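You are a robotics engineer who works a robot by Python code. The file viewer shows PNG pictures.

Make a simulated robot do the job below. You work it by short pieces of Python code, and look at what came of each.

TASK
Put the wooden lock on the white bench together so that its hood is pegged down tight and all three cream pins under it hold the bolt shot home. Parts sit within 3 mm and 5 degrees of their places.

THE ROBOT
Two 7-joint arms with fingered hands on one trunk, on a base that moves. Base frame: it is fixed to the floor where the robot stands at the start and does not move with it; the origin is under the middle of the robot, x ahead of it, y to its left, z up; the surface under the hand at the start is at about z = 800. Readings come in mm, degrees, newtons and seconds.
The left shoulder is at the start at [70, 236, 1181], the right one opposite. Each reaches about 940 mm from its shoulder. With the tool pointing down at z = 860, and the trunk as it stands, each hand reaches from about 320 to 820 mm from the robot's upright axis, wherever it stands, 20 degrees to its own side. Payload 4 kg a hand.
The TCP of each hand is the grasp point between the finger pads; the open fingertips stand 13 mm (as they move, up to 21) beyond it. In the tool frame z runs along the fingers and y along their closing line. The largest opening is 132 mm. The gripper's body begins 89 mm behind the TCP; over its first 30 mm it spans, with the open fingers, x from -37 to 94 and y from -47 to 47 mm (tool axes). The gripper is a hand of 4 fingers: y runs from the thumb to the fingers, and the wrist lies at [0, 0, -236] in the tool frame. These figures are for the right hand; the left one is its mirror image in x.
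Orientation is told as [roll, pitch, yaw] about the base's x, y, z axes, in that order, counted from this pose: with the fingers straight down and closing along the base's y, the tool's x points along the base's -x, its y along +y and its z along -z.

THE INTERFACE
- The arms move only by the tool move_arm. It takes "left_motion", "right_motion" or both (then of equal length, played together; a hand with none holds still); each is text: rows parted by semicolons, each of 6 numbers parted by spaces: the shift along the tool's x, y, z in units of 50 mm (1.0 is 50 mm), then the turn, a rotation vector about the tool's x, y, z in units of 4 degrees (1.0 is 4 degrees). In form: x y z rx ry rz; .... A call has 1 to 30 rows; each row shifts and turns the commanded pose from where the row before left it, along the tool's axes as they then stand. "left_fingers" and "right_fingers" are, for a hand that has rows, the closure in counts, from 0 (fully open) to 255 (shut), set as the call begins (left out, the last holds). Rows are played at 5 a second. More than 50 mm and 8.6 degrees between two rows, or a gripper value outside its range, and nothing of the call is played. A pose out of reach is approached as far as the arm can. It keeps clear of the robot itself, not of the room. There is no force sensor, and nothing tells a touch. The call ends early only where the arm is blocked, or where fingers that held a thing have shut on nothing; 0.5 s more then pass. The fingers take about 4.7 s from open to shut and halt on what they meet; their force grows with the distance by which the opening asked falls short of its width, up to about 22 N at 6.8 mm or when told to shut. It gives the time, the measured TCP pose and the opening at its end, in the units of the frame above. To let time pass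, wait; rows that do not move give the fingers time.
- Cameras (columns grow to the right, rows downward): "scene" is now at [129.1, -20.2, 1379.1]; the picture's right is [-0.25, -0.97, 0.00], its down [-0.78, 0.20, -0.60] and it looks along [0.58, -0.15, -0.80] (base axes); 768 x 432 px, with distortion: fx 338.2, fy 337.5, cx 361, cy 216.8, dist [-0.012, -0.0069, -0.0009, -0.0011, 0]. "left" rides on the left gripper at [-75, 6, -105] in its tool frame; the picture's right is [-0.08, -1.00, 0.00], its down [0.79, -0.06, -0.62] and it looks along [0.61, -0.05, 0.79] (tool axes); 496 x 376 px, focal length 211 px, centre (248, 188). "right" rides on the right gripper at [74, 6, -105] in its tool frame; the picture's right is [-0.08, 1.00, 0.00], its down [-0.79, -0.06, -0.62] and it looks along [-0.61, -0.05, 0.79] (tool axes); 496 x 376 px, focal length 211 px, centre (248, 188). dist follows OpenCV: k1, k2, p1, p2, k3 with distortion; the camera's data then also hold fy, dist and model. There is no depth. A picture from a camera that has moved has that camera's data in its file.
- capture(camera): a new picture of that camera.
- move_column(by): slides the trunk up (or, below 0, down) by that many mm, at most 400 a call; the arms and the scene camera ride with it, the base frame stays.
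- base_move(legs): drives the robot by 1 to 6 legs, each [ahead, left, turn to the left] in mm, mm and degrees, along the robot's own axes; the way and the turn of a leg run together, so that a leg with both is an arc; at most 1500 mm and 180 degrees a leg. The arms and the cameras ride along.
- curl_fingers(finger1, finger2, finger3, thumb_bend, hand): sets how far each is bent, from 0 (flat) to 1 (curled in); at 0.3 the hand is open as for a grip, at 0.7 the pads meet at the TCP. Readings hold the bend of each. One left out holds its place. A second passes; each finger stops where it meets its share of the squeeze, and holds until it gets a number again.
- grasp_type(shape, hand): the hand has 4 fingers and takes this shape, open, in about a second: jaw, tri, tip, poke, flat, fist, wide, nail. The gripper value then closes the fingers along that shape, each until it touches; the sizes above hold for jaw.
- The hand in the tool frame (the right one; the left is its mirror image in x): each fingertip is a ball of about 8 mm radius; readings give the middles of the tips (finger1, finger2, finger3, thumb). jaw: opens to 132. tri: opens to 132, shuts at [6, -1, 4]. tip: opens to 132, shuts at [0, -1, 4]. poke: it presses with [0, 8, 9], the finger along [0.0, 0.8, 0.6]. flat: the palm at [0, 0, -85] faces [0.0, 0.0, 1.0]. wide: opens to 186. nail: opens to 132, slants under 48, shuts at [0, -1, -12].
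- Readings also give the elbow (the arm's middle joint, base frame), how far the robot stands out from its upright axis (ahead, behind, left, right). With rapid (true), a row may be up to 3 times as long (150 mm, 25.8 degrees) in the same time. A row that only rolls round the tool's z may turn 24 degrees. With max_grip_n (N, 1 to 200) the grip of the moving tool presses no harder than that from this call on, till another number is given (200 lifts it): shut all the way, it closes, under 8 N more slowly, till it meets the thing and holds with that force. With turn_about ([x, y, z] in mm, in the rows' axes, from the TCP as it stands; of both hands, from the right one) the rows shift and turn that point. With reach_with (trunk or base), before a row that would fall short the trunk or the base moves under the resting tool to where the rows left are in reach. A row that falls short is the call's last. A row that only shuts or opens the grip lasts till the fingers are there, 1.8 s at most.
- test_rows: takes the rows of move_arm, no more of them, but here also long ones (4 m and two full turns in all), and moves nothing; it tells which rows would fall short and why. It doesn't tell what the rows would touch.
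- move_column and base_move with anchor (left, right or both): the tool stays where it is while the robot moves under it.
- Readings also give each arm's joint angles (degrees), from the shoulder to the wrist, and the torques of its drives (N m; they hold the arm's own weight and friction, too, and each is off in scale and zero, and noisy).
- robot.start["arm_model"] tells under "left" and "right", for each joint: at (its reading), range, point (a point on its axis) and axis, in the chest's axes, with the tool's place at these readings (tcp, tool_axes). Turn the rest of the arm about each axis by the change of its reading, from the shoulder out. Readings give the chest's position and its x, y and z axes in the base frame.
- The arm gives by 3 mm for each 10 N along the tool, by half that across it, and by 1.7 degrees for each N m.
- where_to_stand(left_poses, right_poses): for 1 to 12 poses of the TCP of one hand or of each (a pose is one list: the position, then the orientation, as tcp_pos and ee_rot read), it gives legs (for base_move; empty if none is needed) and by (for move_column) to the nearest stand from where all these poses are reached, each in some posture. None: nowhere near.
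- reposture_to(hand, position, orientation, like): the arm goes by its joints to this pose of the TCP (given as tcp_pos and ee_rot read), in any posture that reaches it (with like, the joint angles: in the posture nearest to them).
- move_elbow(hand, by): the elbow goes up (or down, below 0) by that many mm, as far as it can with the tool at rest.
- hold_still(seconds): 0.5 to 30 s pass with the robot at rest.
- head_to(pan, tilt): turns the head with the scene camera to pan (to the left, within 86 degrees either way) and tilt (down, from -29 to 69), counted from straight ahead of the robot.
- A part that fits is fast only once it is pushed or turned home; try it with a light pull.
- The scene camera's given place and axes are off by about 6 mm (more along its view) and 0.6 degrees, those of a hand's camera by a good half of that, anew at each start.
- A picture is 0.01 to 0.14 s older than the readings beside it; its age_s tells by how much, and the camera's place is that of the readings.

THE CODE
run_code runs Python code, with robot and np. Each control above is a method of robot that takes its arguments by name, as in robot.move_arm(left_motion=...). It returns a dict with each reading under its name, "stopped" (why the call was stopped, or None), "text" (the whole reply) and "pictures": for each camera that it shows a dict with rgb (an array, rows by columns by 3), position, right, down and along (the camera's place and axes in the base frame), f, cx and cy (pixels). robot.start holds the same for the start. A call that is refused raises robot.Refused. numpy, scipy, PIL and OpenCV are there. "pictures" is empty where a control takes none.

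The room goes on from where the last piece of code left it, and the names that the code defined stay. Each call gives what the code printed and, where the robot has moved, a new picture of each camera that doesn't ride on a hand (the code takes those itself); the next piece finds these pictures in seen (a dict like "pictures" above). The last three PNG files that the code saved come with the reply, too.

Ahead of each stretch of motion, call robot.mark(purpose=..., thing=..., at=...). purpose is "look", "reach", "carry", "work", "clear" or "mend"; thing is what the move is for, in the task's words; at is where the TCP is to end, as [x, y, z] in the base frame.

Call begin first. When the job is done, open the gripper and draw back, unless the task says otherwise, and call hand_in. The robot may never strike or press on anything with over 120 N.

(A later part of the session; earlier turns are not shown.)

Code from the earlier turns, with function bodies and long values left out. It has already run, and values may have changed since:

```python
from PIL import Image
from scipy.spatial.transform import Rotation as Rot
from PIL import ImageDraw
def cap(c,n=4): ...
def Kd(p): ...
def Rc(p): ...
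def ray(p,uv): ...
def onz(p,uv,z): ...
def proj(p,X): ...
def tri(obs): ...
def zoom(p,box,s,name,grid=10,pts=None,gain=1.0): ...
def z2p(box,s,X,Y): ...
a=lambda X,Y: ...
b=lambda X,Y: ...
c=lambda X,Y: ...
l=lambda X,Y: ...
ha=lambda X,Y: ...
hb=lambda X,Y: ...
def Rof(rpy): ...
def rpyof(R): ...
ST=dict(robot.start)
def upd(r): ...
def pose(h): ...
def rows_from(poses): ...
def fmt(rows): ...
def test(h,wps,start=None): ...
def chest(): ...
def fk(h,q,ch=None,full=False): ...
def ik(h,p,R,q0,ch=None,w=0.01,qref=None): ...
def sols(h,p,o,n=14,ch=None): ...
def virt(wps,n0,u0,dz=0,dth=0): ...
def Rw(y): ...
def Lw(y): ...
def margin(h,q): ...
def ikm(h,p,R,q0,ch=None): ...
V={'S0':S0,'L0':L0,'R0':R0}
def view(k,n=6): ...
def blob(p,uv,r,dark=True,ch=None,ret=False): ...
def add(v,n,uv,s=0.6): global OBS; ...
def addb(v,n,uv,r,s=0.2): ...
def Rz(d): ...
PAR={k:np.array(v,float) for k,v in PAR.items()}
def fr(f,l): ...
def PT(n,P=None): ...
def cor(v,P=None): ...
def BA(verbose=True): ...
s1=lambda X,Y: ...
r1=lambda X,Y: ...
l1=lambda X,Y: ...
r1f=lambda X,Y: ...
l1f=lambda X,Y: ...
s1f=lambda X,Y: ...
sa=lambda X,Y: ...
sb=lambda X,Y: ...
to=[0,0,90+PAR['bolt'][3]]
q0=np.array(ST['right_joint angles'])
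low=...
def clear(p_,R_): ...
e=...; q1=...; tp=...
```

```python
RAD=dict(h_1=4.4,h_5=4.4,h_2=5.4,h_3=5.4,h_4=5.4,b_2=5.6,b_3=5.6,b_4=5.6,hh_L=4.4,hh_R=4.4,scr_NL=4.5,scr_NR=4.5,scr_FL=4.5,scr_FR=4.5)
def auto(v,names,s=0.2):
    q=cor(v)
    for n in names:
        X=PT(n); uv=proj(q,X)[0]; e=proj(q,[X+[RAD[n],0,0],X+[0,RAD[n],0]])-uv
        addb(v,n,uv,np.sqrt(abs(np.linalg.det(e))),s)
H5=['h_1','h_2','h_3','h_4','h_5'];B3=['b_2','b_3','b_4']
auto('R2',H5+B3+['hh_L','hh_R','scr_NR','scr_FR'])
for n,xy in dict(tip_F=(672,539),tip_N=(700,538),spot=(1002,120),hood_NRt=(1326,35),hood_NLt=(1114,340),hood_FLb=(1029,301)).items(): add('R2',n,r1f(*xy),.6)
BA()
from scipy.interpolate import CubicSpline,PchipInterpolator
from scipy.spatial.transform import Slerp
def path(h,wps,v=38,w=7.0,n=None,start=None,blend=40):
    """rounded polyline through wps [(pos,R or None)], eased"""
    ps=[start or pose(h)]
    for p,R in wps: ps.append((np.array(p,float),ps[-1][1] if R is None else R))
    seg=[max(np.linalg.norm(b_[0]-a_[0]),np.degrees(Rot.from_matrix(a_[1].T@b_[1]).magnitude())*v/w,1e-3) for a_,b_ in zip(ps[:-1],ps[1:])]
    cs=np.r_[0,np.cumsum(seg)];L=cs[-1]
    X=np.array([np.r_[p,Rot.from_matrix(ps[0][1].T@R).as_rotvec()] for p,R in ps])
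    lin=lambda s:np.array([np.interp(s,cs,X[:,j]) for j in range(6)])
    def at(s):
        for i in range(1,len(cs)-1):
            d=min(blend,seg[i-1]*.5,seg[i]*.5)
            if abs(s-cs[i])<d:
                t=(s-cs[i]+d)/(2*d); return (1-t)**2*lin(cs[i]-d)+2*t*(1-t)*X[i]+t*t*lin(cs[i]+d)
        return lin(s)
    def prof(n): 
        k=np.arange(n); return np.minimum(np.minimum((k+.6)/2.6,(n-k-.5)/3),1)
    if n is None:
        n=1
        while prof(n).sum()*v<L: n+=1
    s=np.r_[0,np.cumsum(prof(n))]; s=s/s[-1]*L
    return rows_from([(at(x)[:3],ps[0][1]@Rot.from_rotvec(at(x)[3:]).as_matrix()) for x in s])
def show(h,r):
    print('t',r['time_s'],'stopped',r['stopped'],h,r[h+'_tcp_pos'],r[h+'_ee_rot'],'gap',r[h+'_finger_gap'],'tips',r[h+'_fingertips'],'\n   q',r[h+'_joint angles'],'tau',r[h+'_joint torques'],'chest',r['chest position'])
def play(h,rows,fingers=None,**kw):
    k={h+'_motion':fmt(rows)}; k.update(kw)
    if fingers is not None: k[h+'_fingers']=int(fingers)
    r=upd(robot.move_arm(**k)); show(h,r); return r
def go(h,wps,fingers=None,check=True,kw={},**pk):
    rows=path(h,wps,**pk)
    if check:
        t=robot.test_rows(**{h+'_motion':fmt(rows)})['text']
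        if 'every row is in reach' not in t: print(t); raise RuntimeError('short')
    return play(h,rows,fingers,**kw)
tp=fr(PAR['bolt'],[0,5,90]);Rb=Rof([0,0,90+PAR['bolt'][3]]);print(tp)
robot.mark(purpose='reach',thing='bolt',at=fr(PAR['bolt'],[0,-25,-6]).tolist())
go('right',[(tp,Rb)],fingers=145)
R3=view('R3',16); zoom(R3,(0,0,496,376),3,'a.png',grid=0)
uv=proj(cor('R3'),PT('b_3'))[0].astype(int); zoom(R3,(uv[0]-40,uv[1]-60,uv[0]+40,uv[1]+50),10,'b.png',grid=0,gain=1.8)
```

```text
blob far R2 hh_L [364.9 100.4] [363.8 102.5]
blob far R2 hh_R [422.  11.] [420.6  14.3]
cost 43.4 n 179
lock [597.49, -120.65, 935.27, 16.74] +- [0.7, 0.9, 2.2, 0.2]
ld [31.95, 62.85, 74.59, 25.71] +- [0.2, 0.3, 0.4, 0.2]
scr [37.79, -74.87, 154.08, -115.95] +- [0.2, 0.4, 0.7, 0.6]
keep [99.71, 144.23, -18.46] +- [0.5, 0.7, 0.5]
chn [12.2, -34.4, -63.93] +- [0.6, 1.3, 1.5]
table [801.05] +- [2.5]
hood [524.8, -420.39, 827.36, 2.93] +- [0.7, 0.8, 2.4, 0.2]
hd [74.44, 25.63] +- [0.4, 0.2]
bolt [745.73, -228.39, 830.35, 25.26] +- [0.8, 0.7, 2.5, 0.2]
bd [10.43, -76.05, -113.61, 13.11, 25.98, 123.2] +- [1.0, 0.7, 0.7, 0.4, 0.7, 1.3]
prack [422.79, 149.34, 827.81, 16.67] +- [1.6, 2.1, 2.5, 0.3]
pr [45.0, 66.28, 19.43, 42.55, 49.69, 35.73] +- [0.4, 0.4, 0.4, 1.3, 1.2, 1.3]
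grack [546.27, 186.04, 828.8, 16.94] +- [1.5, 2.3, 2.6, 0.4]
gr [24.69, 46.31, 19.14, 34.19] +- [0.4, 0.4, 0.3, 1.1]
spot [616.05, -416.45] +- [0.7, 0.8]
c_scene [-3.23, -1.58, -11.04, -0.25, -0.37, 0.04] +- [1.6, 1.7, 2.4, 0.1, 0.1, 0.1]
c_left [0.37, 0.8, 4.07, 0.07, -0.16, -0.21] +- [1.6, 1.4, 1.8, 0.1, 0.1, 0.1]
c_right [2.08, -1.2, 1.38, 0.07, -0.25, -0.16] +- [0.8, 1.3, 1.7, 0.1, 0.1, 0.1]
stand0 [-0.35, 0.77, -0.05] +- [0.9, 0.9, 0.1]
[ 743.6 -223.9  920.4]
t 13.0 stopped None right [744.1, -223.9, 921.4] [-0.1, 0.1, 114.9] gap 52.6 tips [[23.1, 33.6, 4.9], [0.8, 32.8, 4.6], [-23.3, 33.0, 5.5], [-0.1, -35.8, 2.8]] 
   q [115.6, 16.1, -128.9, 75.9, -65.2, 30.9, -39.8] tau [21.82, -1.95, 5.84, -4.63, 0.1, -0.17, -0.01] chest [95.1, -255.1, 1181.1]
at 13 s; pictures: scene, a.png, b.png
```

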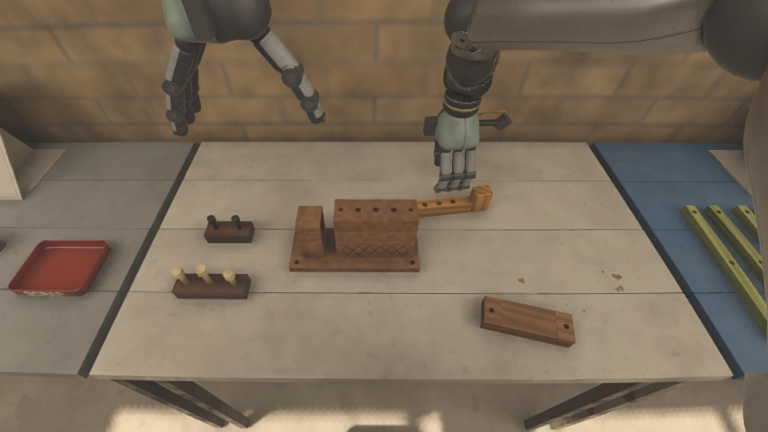

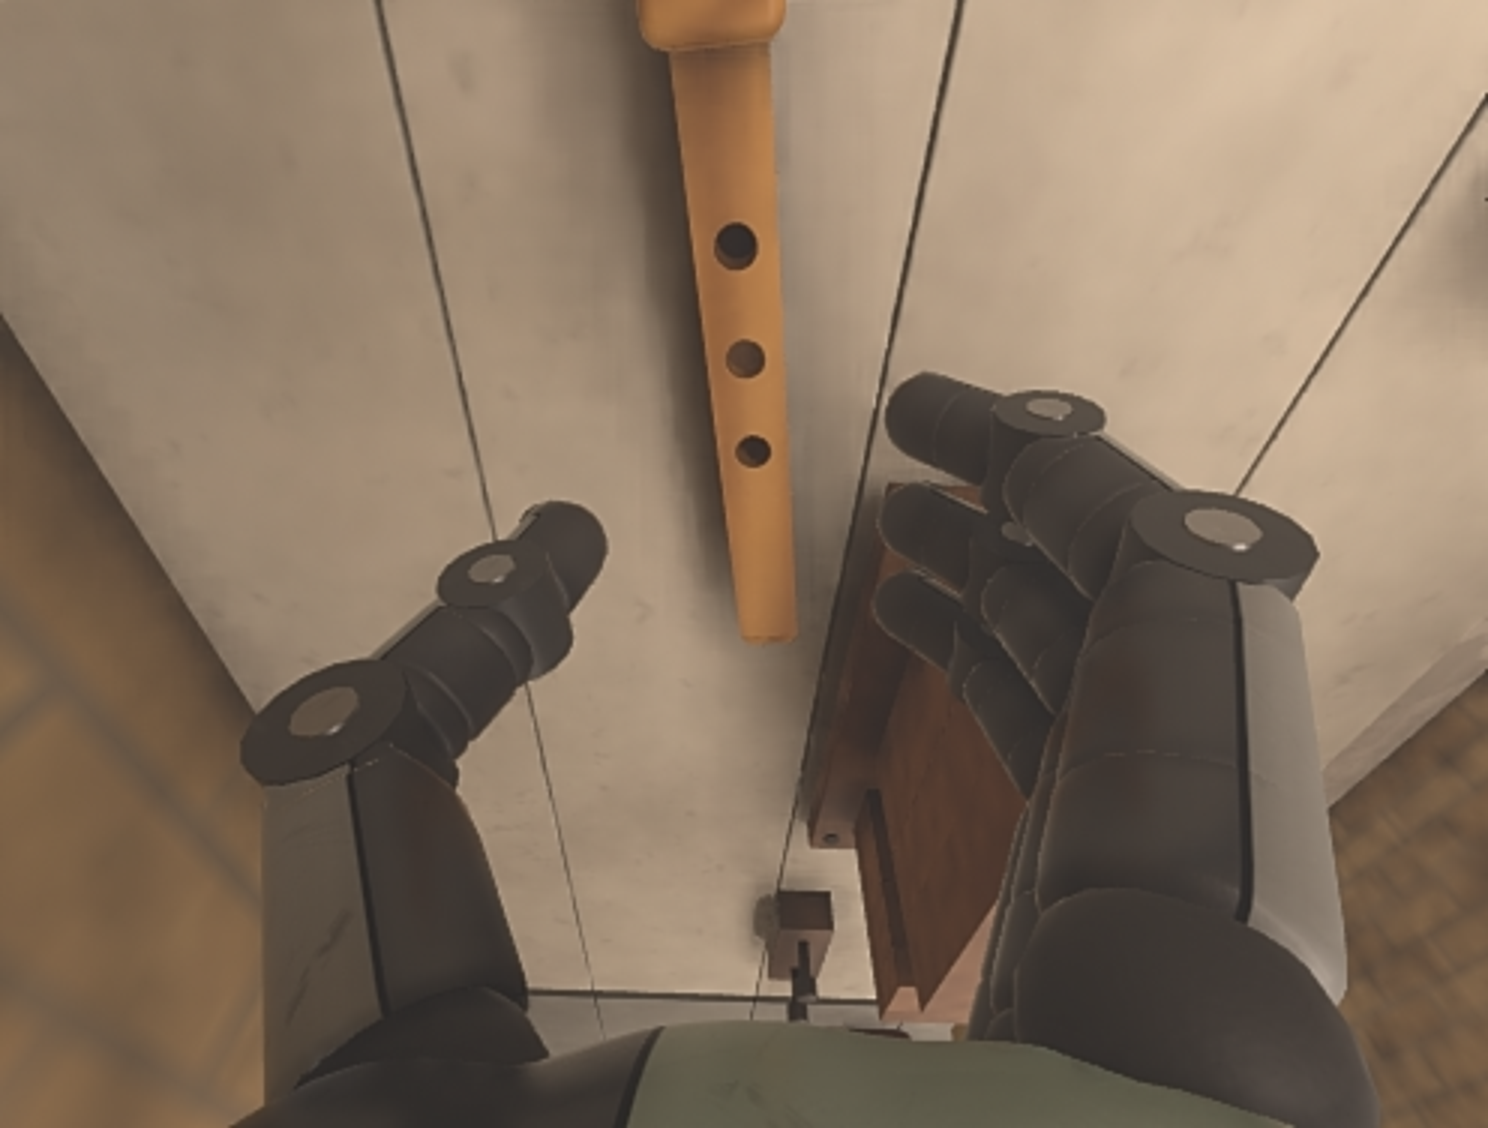

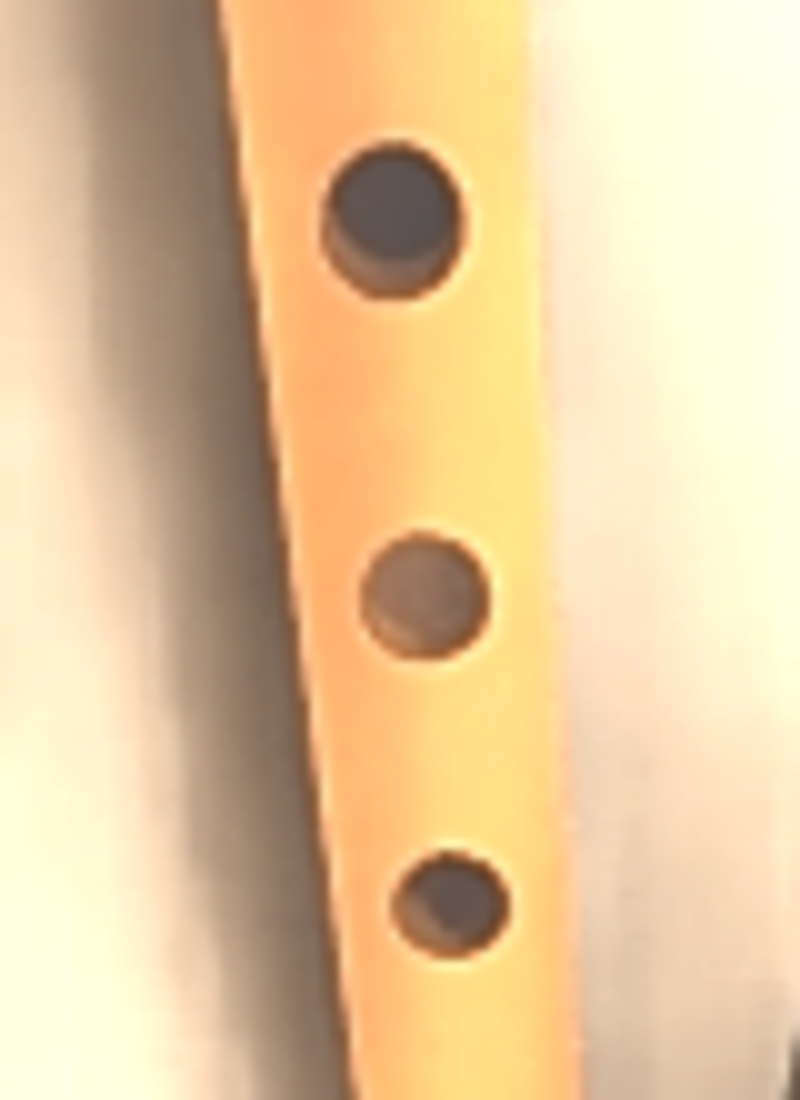

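```python
R3=view('R3',40)
auto('R2',['hh_L','hh_R']); auto('R3',B3,.3)
for n,xy in dict(tip_F=(740,643),tip_N=(797,641),scr_FL=(831,838)).items(): add('R3',n,r1f(*xy),.6)
BA(0); print(PAR['bolt'],PAR['bd'],PAR['c_right'],PAR['table'])
def circ(C,r,n=40,R=np.eye(3)): t=np.linspace(0,2*np.pi,n); return np.array(C)+np.c_[r*np.cos(t),r*np.sin(t),0*t]@R.T
def holes(v,Cs,name,R=np.eye(3),hw=12,s=22,lo=30,hi=120):
    q=cor(v); rows=[]
    for ov in (0,1):
        ims=[]
        for C in Cs:
            u,w=np.round(proj(q,C)[0]).astype(int)
            c_=np.clip((q['rgb'][max(w-hw,0):max(w-hw,0)+2*hw,u-hw:u+hw].astype(float)-lo)/(hi-lo)*255,0,255).astype(np.uint8)
            I=Image.fromarray(c_).resize((2*hw*s,2*hw*s),Image.BICUBIC); d=ImageDraw.Draw(I)
            if ov:
                for dep,col in [(0,'white'),(8,'lime'),(15,'cyan'),(22,'red')]:
                    pp=(proj(q,circ(C-dep*R[:,2],5.6,R=R))-[u-hw,max(w-hw,0)]+.5)*s; d.line([tuple(x) for x in pp],fill=col)
            ims.append(np.array(I))
        rows.append(np.hstack(ims))
    Image.fromarray(np.vstack(rows)).save(name)
holes('R3',[PT(n) for n in B3],'a.png')
```

```text
cost 49.3 n 185
[ 745.7 -229.   830.    25.3] [  11.8  -76.1 -113.7   13.1   26.   122.9] [ 1.1 -1.2  1.3  0.1 -0.2 -0.2] [800.5]
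at 13 s; pictures: a.png
```

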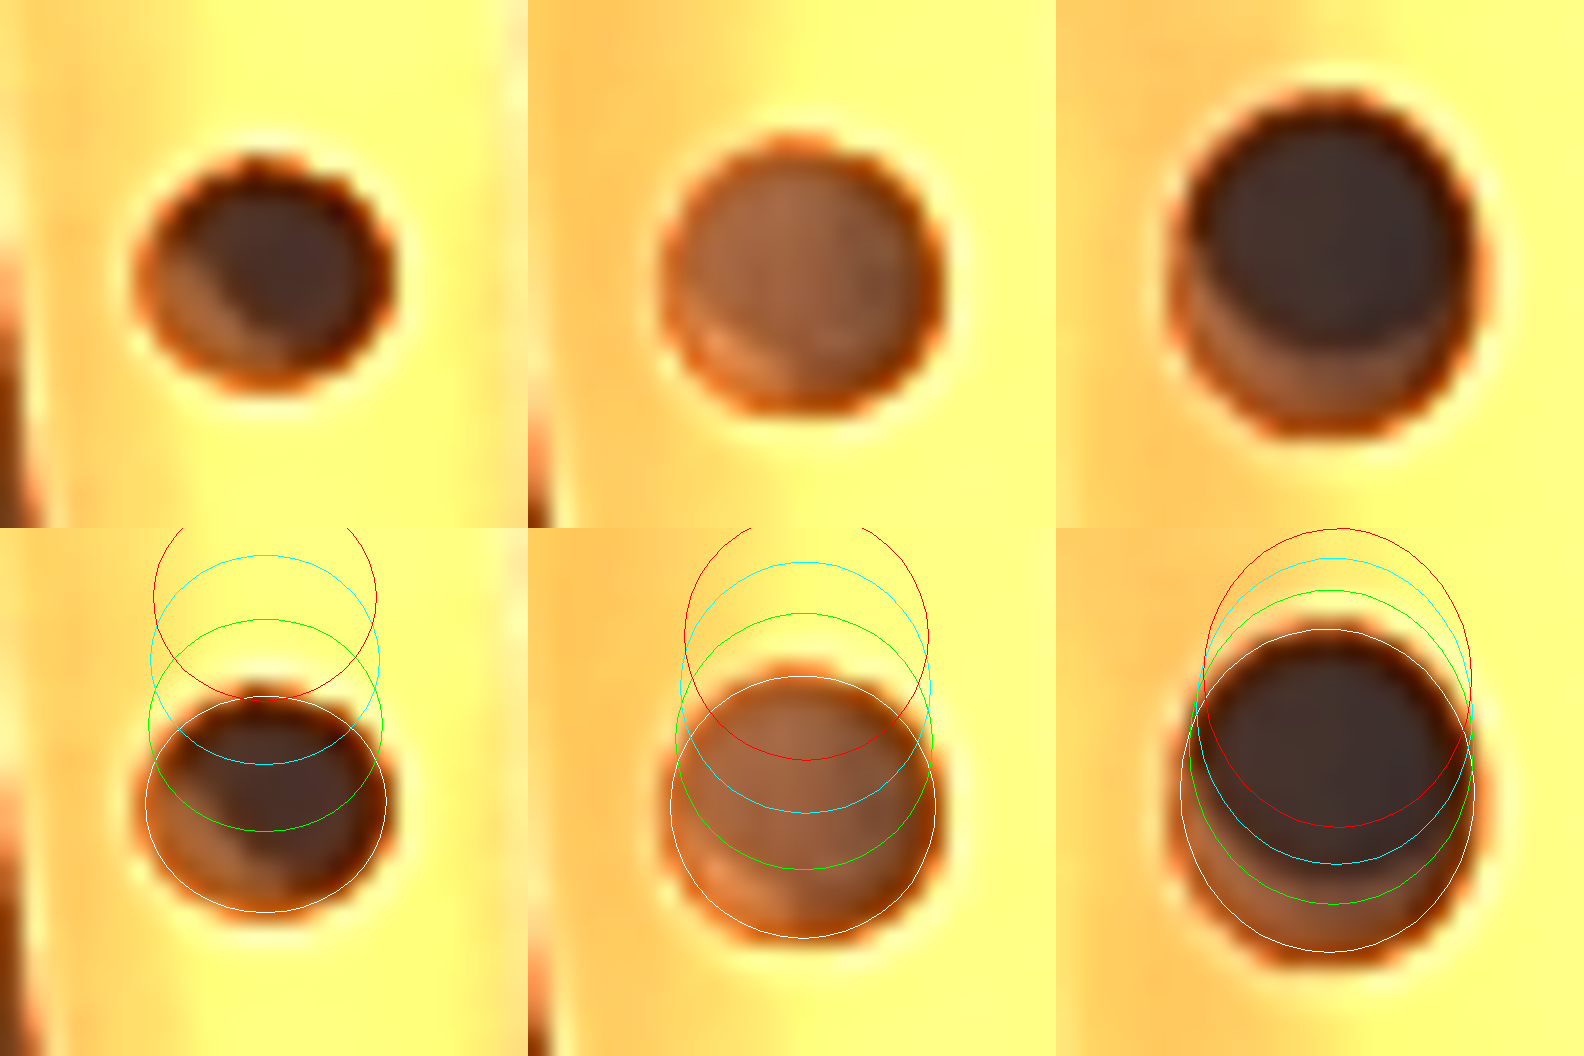

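```python
Rb=Rof([0,0,90+PAR['bolt'][3]])
go('right',[(fr(PAR['bolt'],[-1,-14,32]),Rb)],fingers=165)
R4=view('R4',30); zoom(R4,(0,0,496,376),3,'b.png',grid=0)
for k in B3: RAD[k]=5.9
auto('R4',B3,.35); BA(0); print(PAR['bolt'],PAR['bd'],PAR['c_right'],PAR['table'])
holes('R4',[PT(n) for n in B3],'a.png',hw=15,s=17)
```

```text
t 14.5 stopped None right [750.9, -242.2, 860.0] [0.1, 0.1, 115.4] gap 45.0 tips [[22.9, 32.0, 6.1], [-0.3, 31.7, 5.8], [-23.1, 32.3, 6.8], [0.0, -31.6, 4.5]] 
   q [108.6, 18.8, -127.6, 74.9, -63.7, 24.7, -42.5] tau [22.53, -1.99, 5.79, -4.28, 0.11, -0.05, -0.08] chest [95.2, -255.1, 1180.7]
cost 50.2 n 188
[ 745.5 -228.9  830.3   25.3] [  11.8  -76.1 -113.6   13.1   26.   122.8] [ 1.3 -1.3  1.3  0.1 -0.2 -0.2] [800.9]
at 14 s; pictures: scene, b.png, a.png
```

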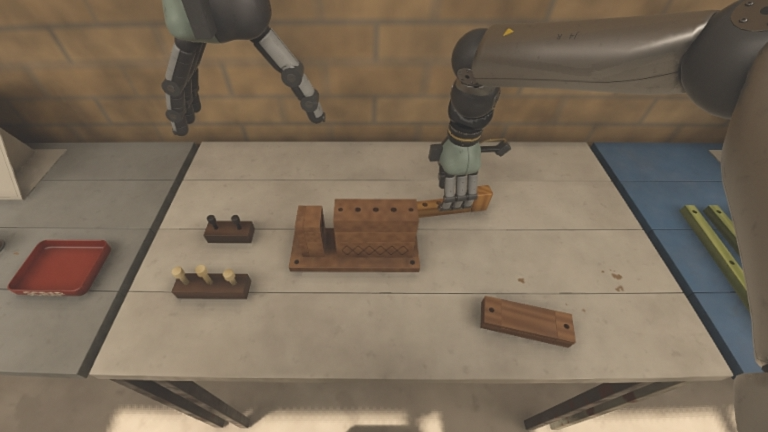

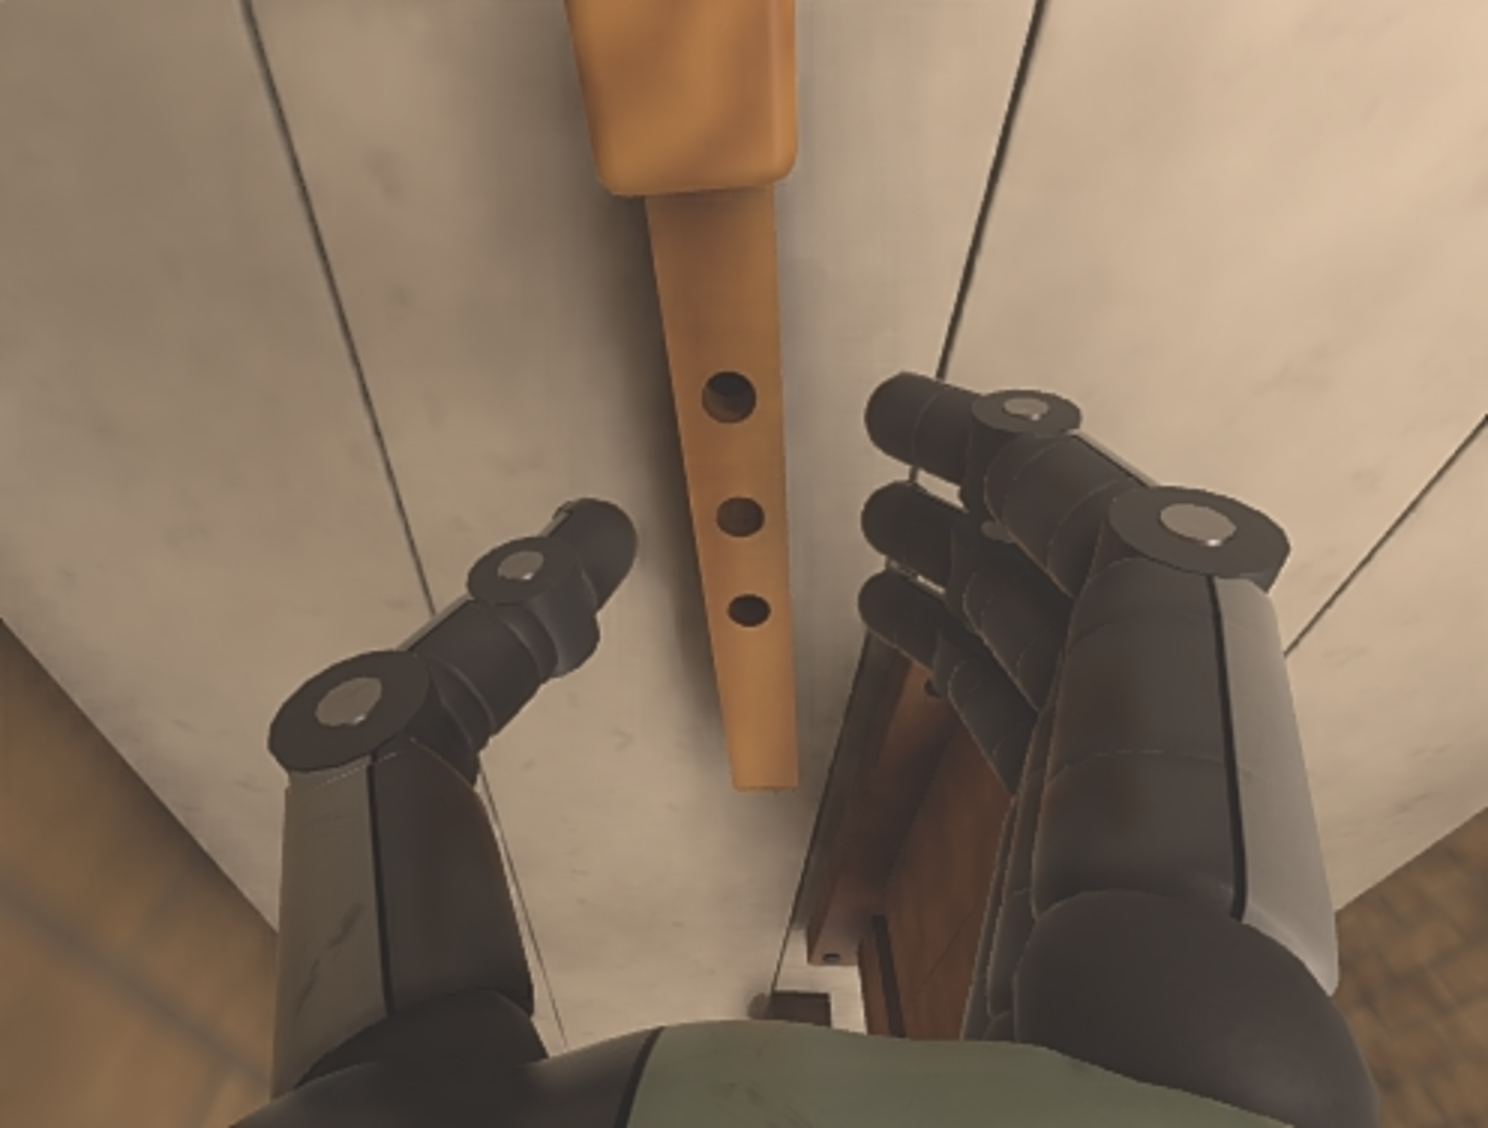

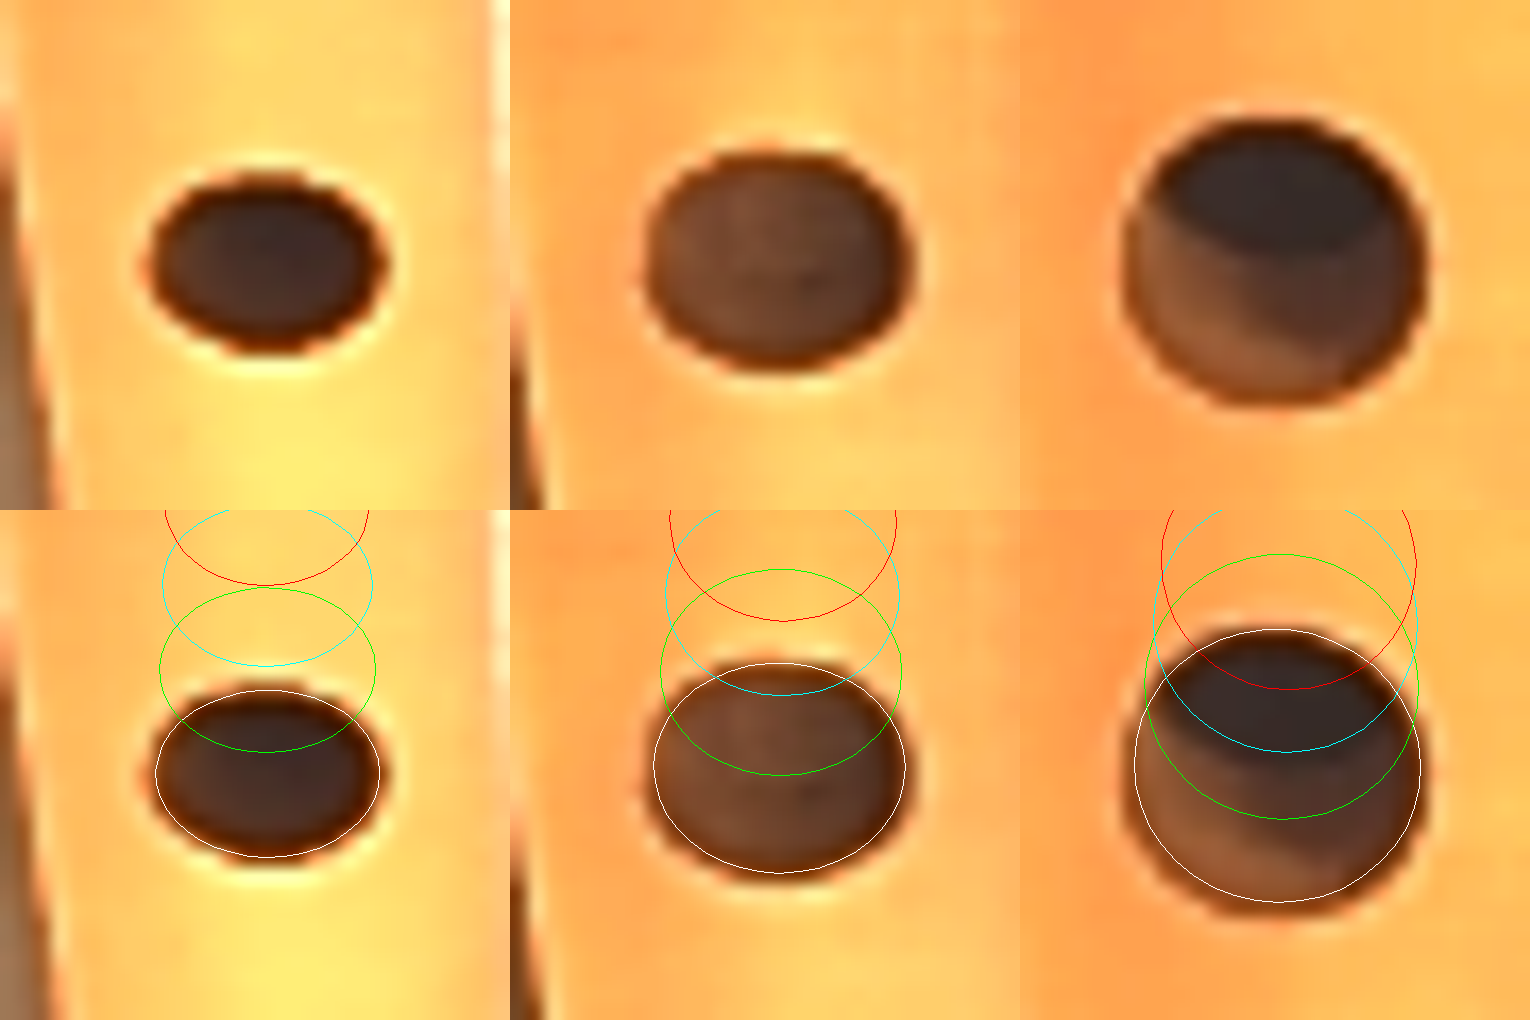

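```python
L2=view('L2',1)
for k,p in V.items():
    if p['cam']!='scene':
        h=p['cam'];R=Rof(p['st'][h+'_ee_rot']);print(k,p['position'],R.T@(p['position']-p['st'][h+'_tcp_pos']),np.round(Rot.from_matrix(R.T@Rc(p)).as_rotvec(degrees=True),2).tolist(), np.round(PAR.get('v_'+k,np.zeros(6)),2).tolist())
from scipy.ndimage import map_coordinates
def edge(q,A,B,nrm,rng_=3.0,n=12,ch=None,sign=0):
    """offset (mm along nrm) of the image edge near 3D segment A-B"""
    im=q['rgb'].astype(float); g=(im[...,0]-im[...,2])/(im.sum(2)+30) if ch is None else ch(im)
    ts=np.linspace(-rng_,rng_,121); pr=0
    for s in np.linspace(0,1,n):
        uv=proj(q,A+(B-A)*s+ts[:,None]*nrm); pr=pr+map_coordinates(g,[uv[:,1],uv[:,0]],order=3)
    d=np.gradient(pr); d=np.abs(d) if sign==0 else d*sign; i=d.argmax(); lo=i;hi=i
    while lo>0 and d[lo]>.4*d[i]: lo-=1
    while hi<120 and d[hi]>.4*d[i]: hi+=1
    w=np.maximum(d[lo:hi+1]-.4*d[i],0); return round(float((ts[lo:hi+1]*w).sum()/w.sum()),2)
Bf=PAR['bolt']
for v in('R3','R4'):
    q=cor(v)
    for b0,b1 in[(-60,-30),(0,40),(70,110)]:
        print(v,b0,[s*11.5+edge(q,fr(Bf,[s*11.5,b0,0]),fr(Bf,[s*11.5,b1,0]),Rz(Bf[3])[:,0]) for s in(1,-1)])
    print('tip',123+edge(q,fr(Bf,[-7,123,0]),fr(Bf,[7,123,0]),Rz(Bf[3])[:,1],8))
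```

```text
L0 [ 542.8  137.6 1277.4] [ -75.8    6.2 -106.4] [-28.84, 31.26, -90.55] [0.17, 0.02, 0.09, -0.02, 0.01, 0.03]
R0 [ 389.3 -309.7 1231.7] [  74.1    4.2 -105.2] [-28.88, -31.11, 90.69] [0.12, -0.14, 0.28, 0.02, -0.02, -0.0]
L1 [ 569.6   33.9 1276.8] [ -75.6    5.7 -105.5] [-28.94, 31.39, -90.52] [-0.16, 0.01, -0.05, 0.02, -0.02, -0.04]
R1 [ 553.8 -438.2 1231. ] [  74.5    5.7 -104.4] [-28.72, -31.21, 90.68] [-0.07, 0.16, -0.28, 0.0, -0.03, 0.04]
R2 [ 750.8 -386.9 1213.4] [  73.4    5.  -104.7] [-28.92, -31.19, 90.71] [0.39, -0.3, 0.09, 0.02, 0.07, -0.03]
R3 [ 769.4 -294.7 1025.3] [  75.1    6.7 -103.8] [-28.89, -31.2, 90.52] [-0.57, 0.49, 0.01, -0.05, -0.04, -0.02]
R4 [ 777.2 -310.9  965.6] [  73.5    5.9 -105.5] [-29.03, -31.23, 90.47] [0.18, -0.26, -0.1, 0.01, 0.01, 0.0]
L2 [ 568.9   33.6 1275.7] [ -74.8    4.4 -104.8] [-29.0, 31.28, -90.71] [0.0, 0.0, 0.0, 0.0, 0.0, 0.0]
R3 -60 [13.120000000000001, -11.87]
R3 0 [13.31, -12.01]
R3 70 [12.26, -12.22]
tip 123.07
R4 -60 [13.02, -11.63]
R4 0 [13.17, -11.7]
R4 70 [11.99, -12.02]
tip 121.62
at 14 s; pictures: none, as the robot has not moved
```

```python
VS=np.array([.55,.55,.55,.08,.08,.08])
CM={'right':(np.array([74.1,5.6,-104.8]),Rot.from_rotvec([-28.89,-31.19,90.61],degrees=True).as_matrix()),'left':(np.array([-75.2,5.7,-105.3]),Rot.from_rotvec([-28.93,31.31,-90.59],degrees=True).as_matrix())}
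def tcp_from_cam(p,h):
    R=Rc(p)@CM[h][1].T; return p['position']-R@CM[h][0],R
def mix(A,B,w): return A[0]*(1-w)+B[0]*w, A[1]@Rot.from_rotvec(w*Rot.from_matrix(A[1].T@B[1]).as_rotvec()).as_matrix()
def meas(h):
    p=robot.capture(camera=h)['pictures'][h]
    return mix((np.array(ST[h+'_tcp_pos'],float),Rof(ST[h+'_ee_rot'])),tcp_from_cam(p,h),.5)
EST={h:meas(h) for h in('left','right')}
def pose(h): return EST[h][0].copy(),EST[h][1].copy()
def after(h,rows):
    p,R=pose(h)
    for r_ in rows: p=p+R@r_[:3]*50; R=R@Rot.from_rotvec(r_[3:]*4,degrees=True).as_matrix()
    return p,R
def play(h,rows,fingers=None,trust=.4,**kw):
    k={h+'_motion':fmt(rows)}; k.update(kw)
    if fingers is not None: k[h+'_fingers']=int(fingers)
    pred=after(h,rows)
    r=upd(robot.move_arm(**k)); show(h,r); m=meas(h)
    print('   aim',pred[0],'meas-aim',m[0]-pred[0],rpyof(m[1])-rpyof(pred[1]))
    EST[h]=m if r['stopped'] else mix(pred,m,trust); return r
Z=np.zeros(6)
tp=fr(PAR['bolt'],[0,-25,-7]);Rb=Rof([0,0,90+PAR['bolt'][3]])
go('right',[(tp,Rb)],n=4)
play('right',[Z],fingers=255)
R5=view('R5',8); zoom(R5,(0,0,496,376),3,'a.png',grid=0)
```

```text
t 15.6 stopped None right [756.3, -250.4, 824.5] [0.1, 0.1, 115.4] gap 45.0 tips [[22.5, 30.5, 6.0], [0.6, 31.3, 6.2], [-23.0, 30.6, 5.8], [1.1, -33.1, 4.6]] 
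   q [103.3, 19.8, -125.8, 72.1, -63.6, 21.1, -45.3] tau [22.32, -1.96, 6.1, -3.8, 0.11, -0.14, -0.03] chest [95.2, -255.2, 1180.8]
   aim [ 756.2 -251.5  823.3] meas-aim [0.5 0.1 1. ] [0.1 0.  0.1]
t 17.5 stopped None right [756.0, -251.7, 822.4] [0.1, 0.1, 115.4] gap 20.0 tips [[23.7, 16.5, 5.4], [-0.4, 17.1, 5.1], [-22.8, 17.1, 4.9], [-0.1, -19.0, 2.9]] 
   q [103.3, 19.8, -125.8, 72.1, -63.5, 21.0, -45.2] tau [23.56, -1.68, 6.43, -3.61, 0.01, -0.05, -0.06] chest [95.7, -255.0, 1180.7]
   aim [ 756.4 -251.4  823.7] meas-aim [ 0.1 -0.5 -0.7] [0.1 0.  0.1]
at 17 s; pictures: scene, a.png
```

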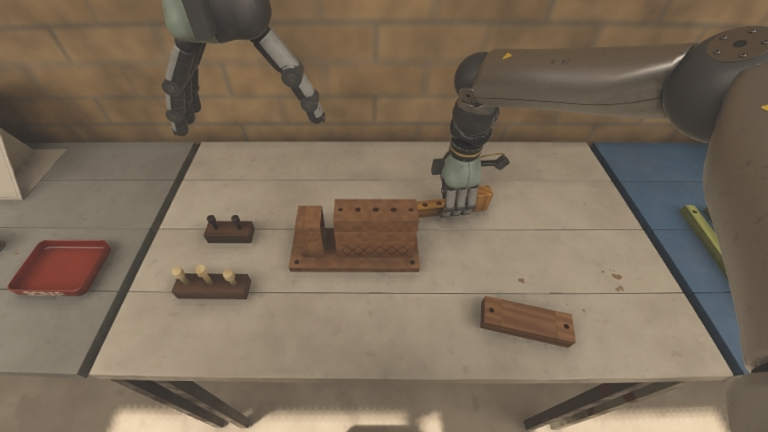

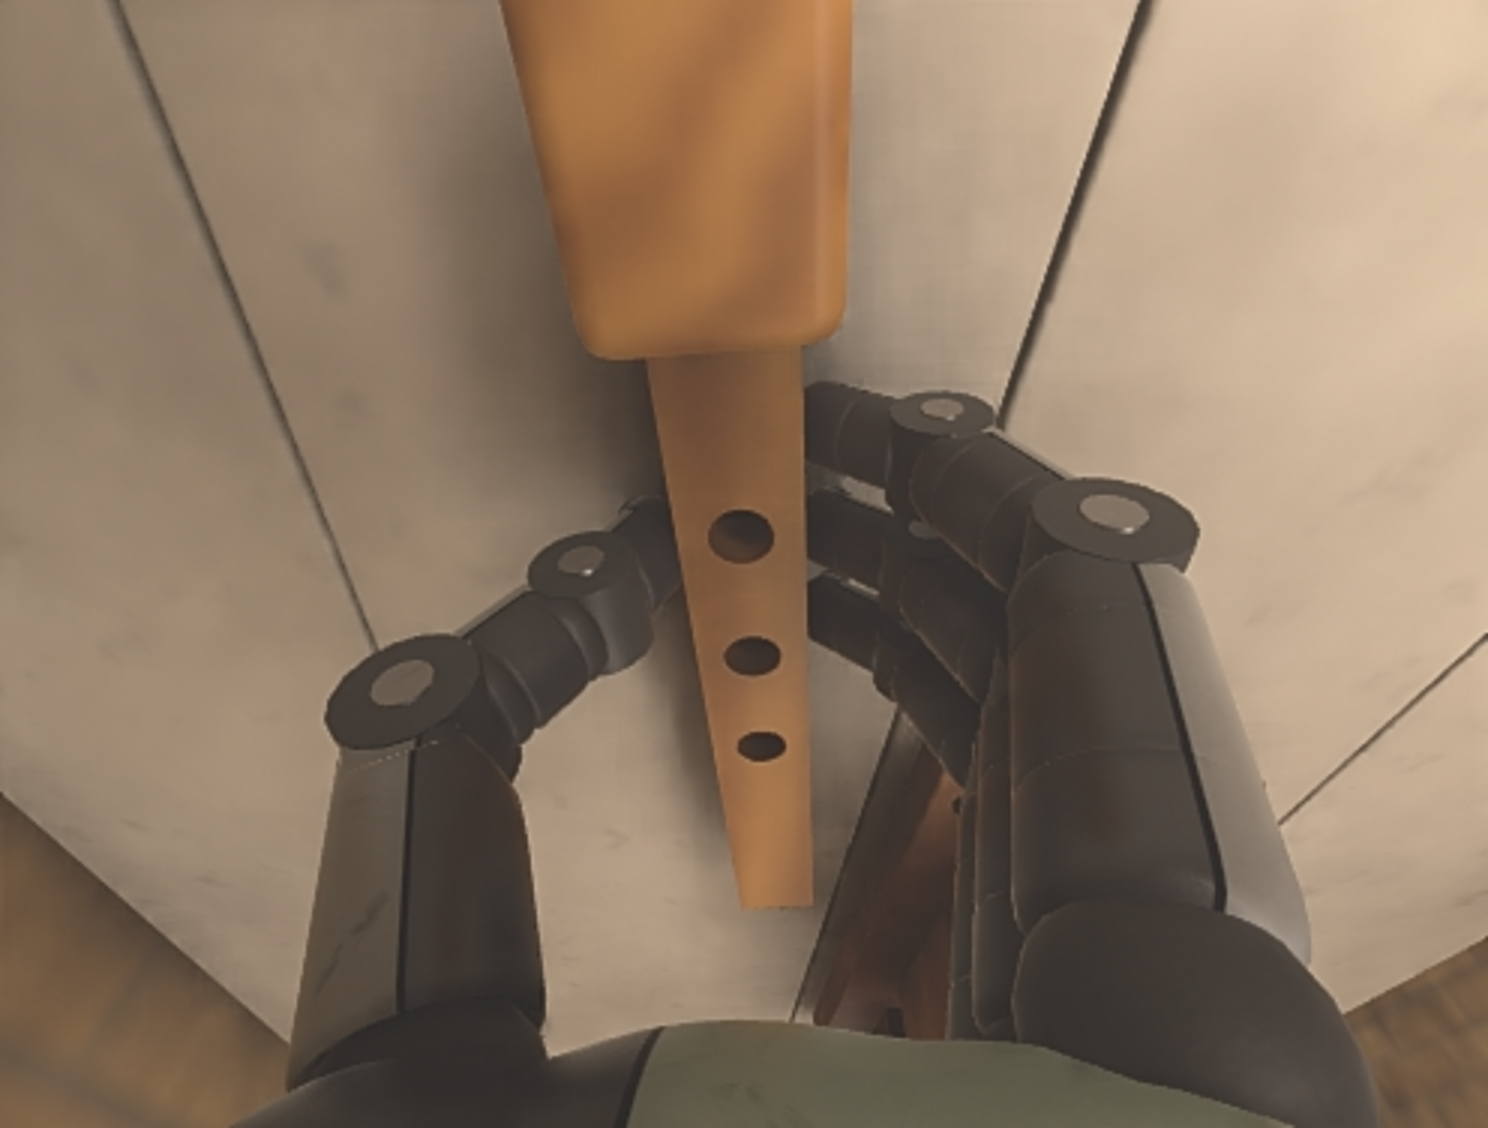

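```python
Lk=PAR['lock'];RL=Rof([0,0,90+Lk[3]])
def inl(X): return (np.array(X)-PAR['lock'][:3])@Rz(PAR['lock'][3])
p0=pose('right')[0];print(inl(p0),inl(PT('tip_N')))
tp=fr(Lk,[-1,-242,-42])
robot.mark(purpose='carry',thing='bolt',at=tp.tolist())
go('right',[(p0+[0,0,45],None),(fr(Lk,[70,-246,-42]),Rof([0,0,90+Lk[3]+2])),(tp,RL)],v=26,blend=35)
R6=view('R6',12);S2=view('S2',12); zoom(R6,(0,0,496,376),3,'a.png',grid=0); zoom(S2,(380,170,580,280),8,'b.png',gain=1.4)
```

```text
[ 114.7 -170.9 -111.7] [  81.   -26.2 -104.8]
t 20.0 stopped None right [666.1, -353.4, 891.6] [-0.1, 0.0, 106.9] gap 20.0 tips [[23.7, 16.5, 5.4], [-0.4, 17.1, 5.1], [-22.8, 17.1, 4.9], [-0.1, -19.0, 2.9]] 
   q [116.2, 43.3, -122.5, 106.1, -71.3, 14.0, -30.2] tau [17.81, -5.58, 7.85, -2.92, -0.02, -0.01, -0.1] chest [95.1, -255.5, 1180.9]
   aim [ 666.2 -353.1  893.1] meas-aim [ 0.2 -0.5 -0.8] [-0.2 -0.1  0.1]
at 20 s; pictures: scene, a.png, b.png
```

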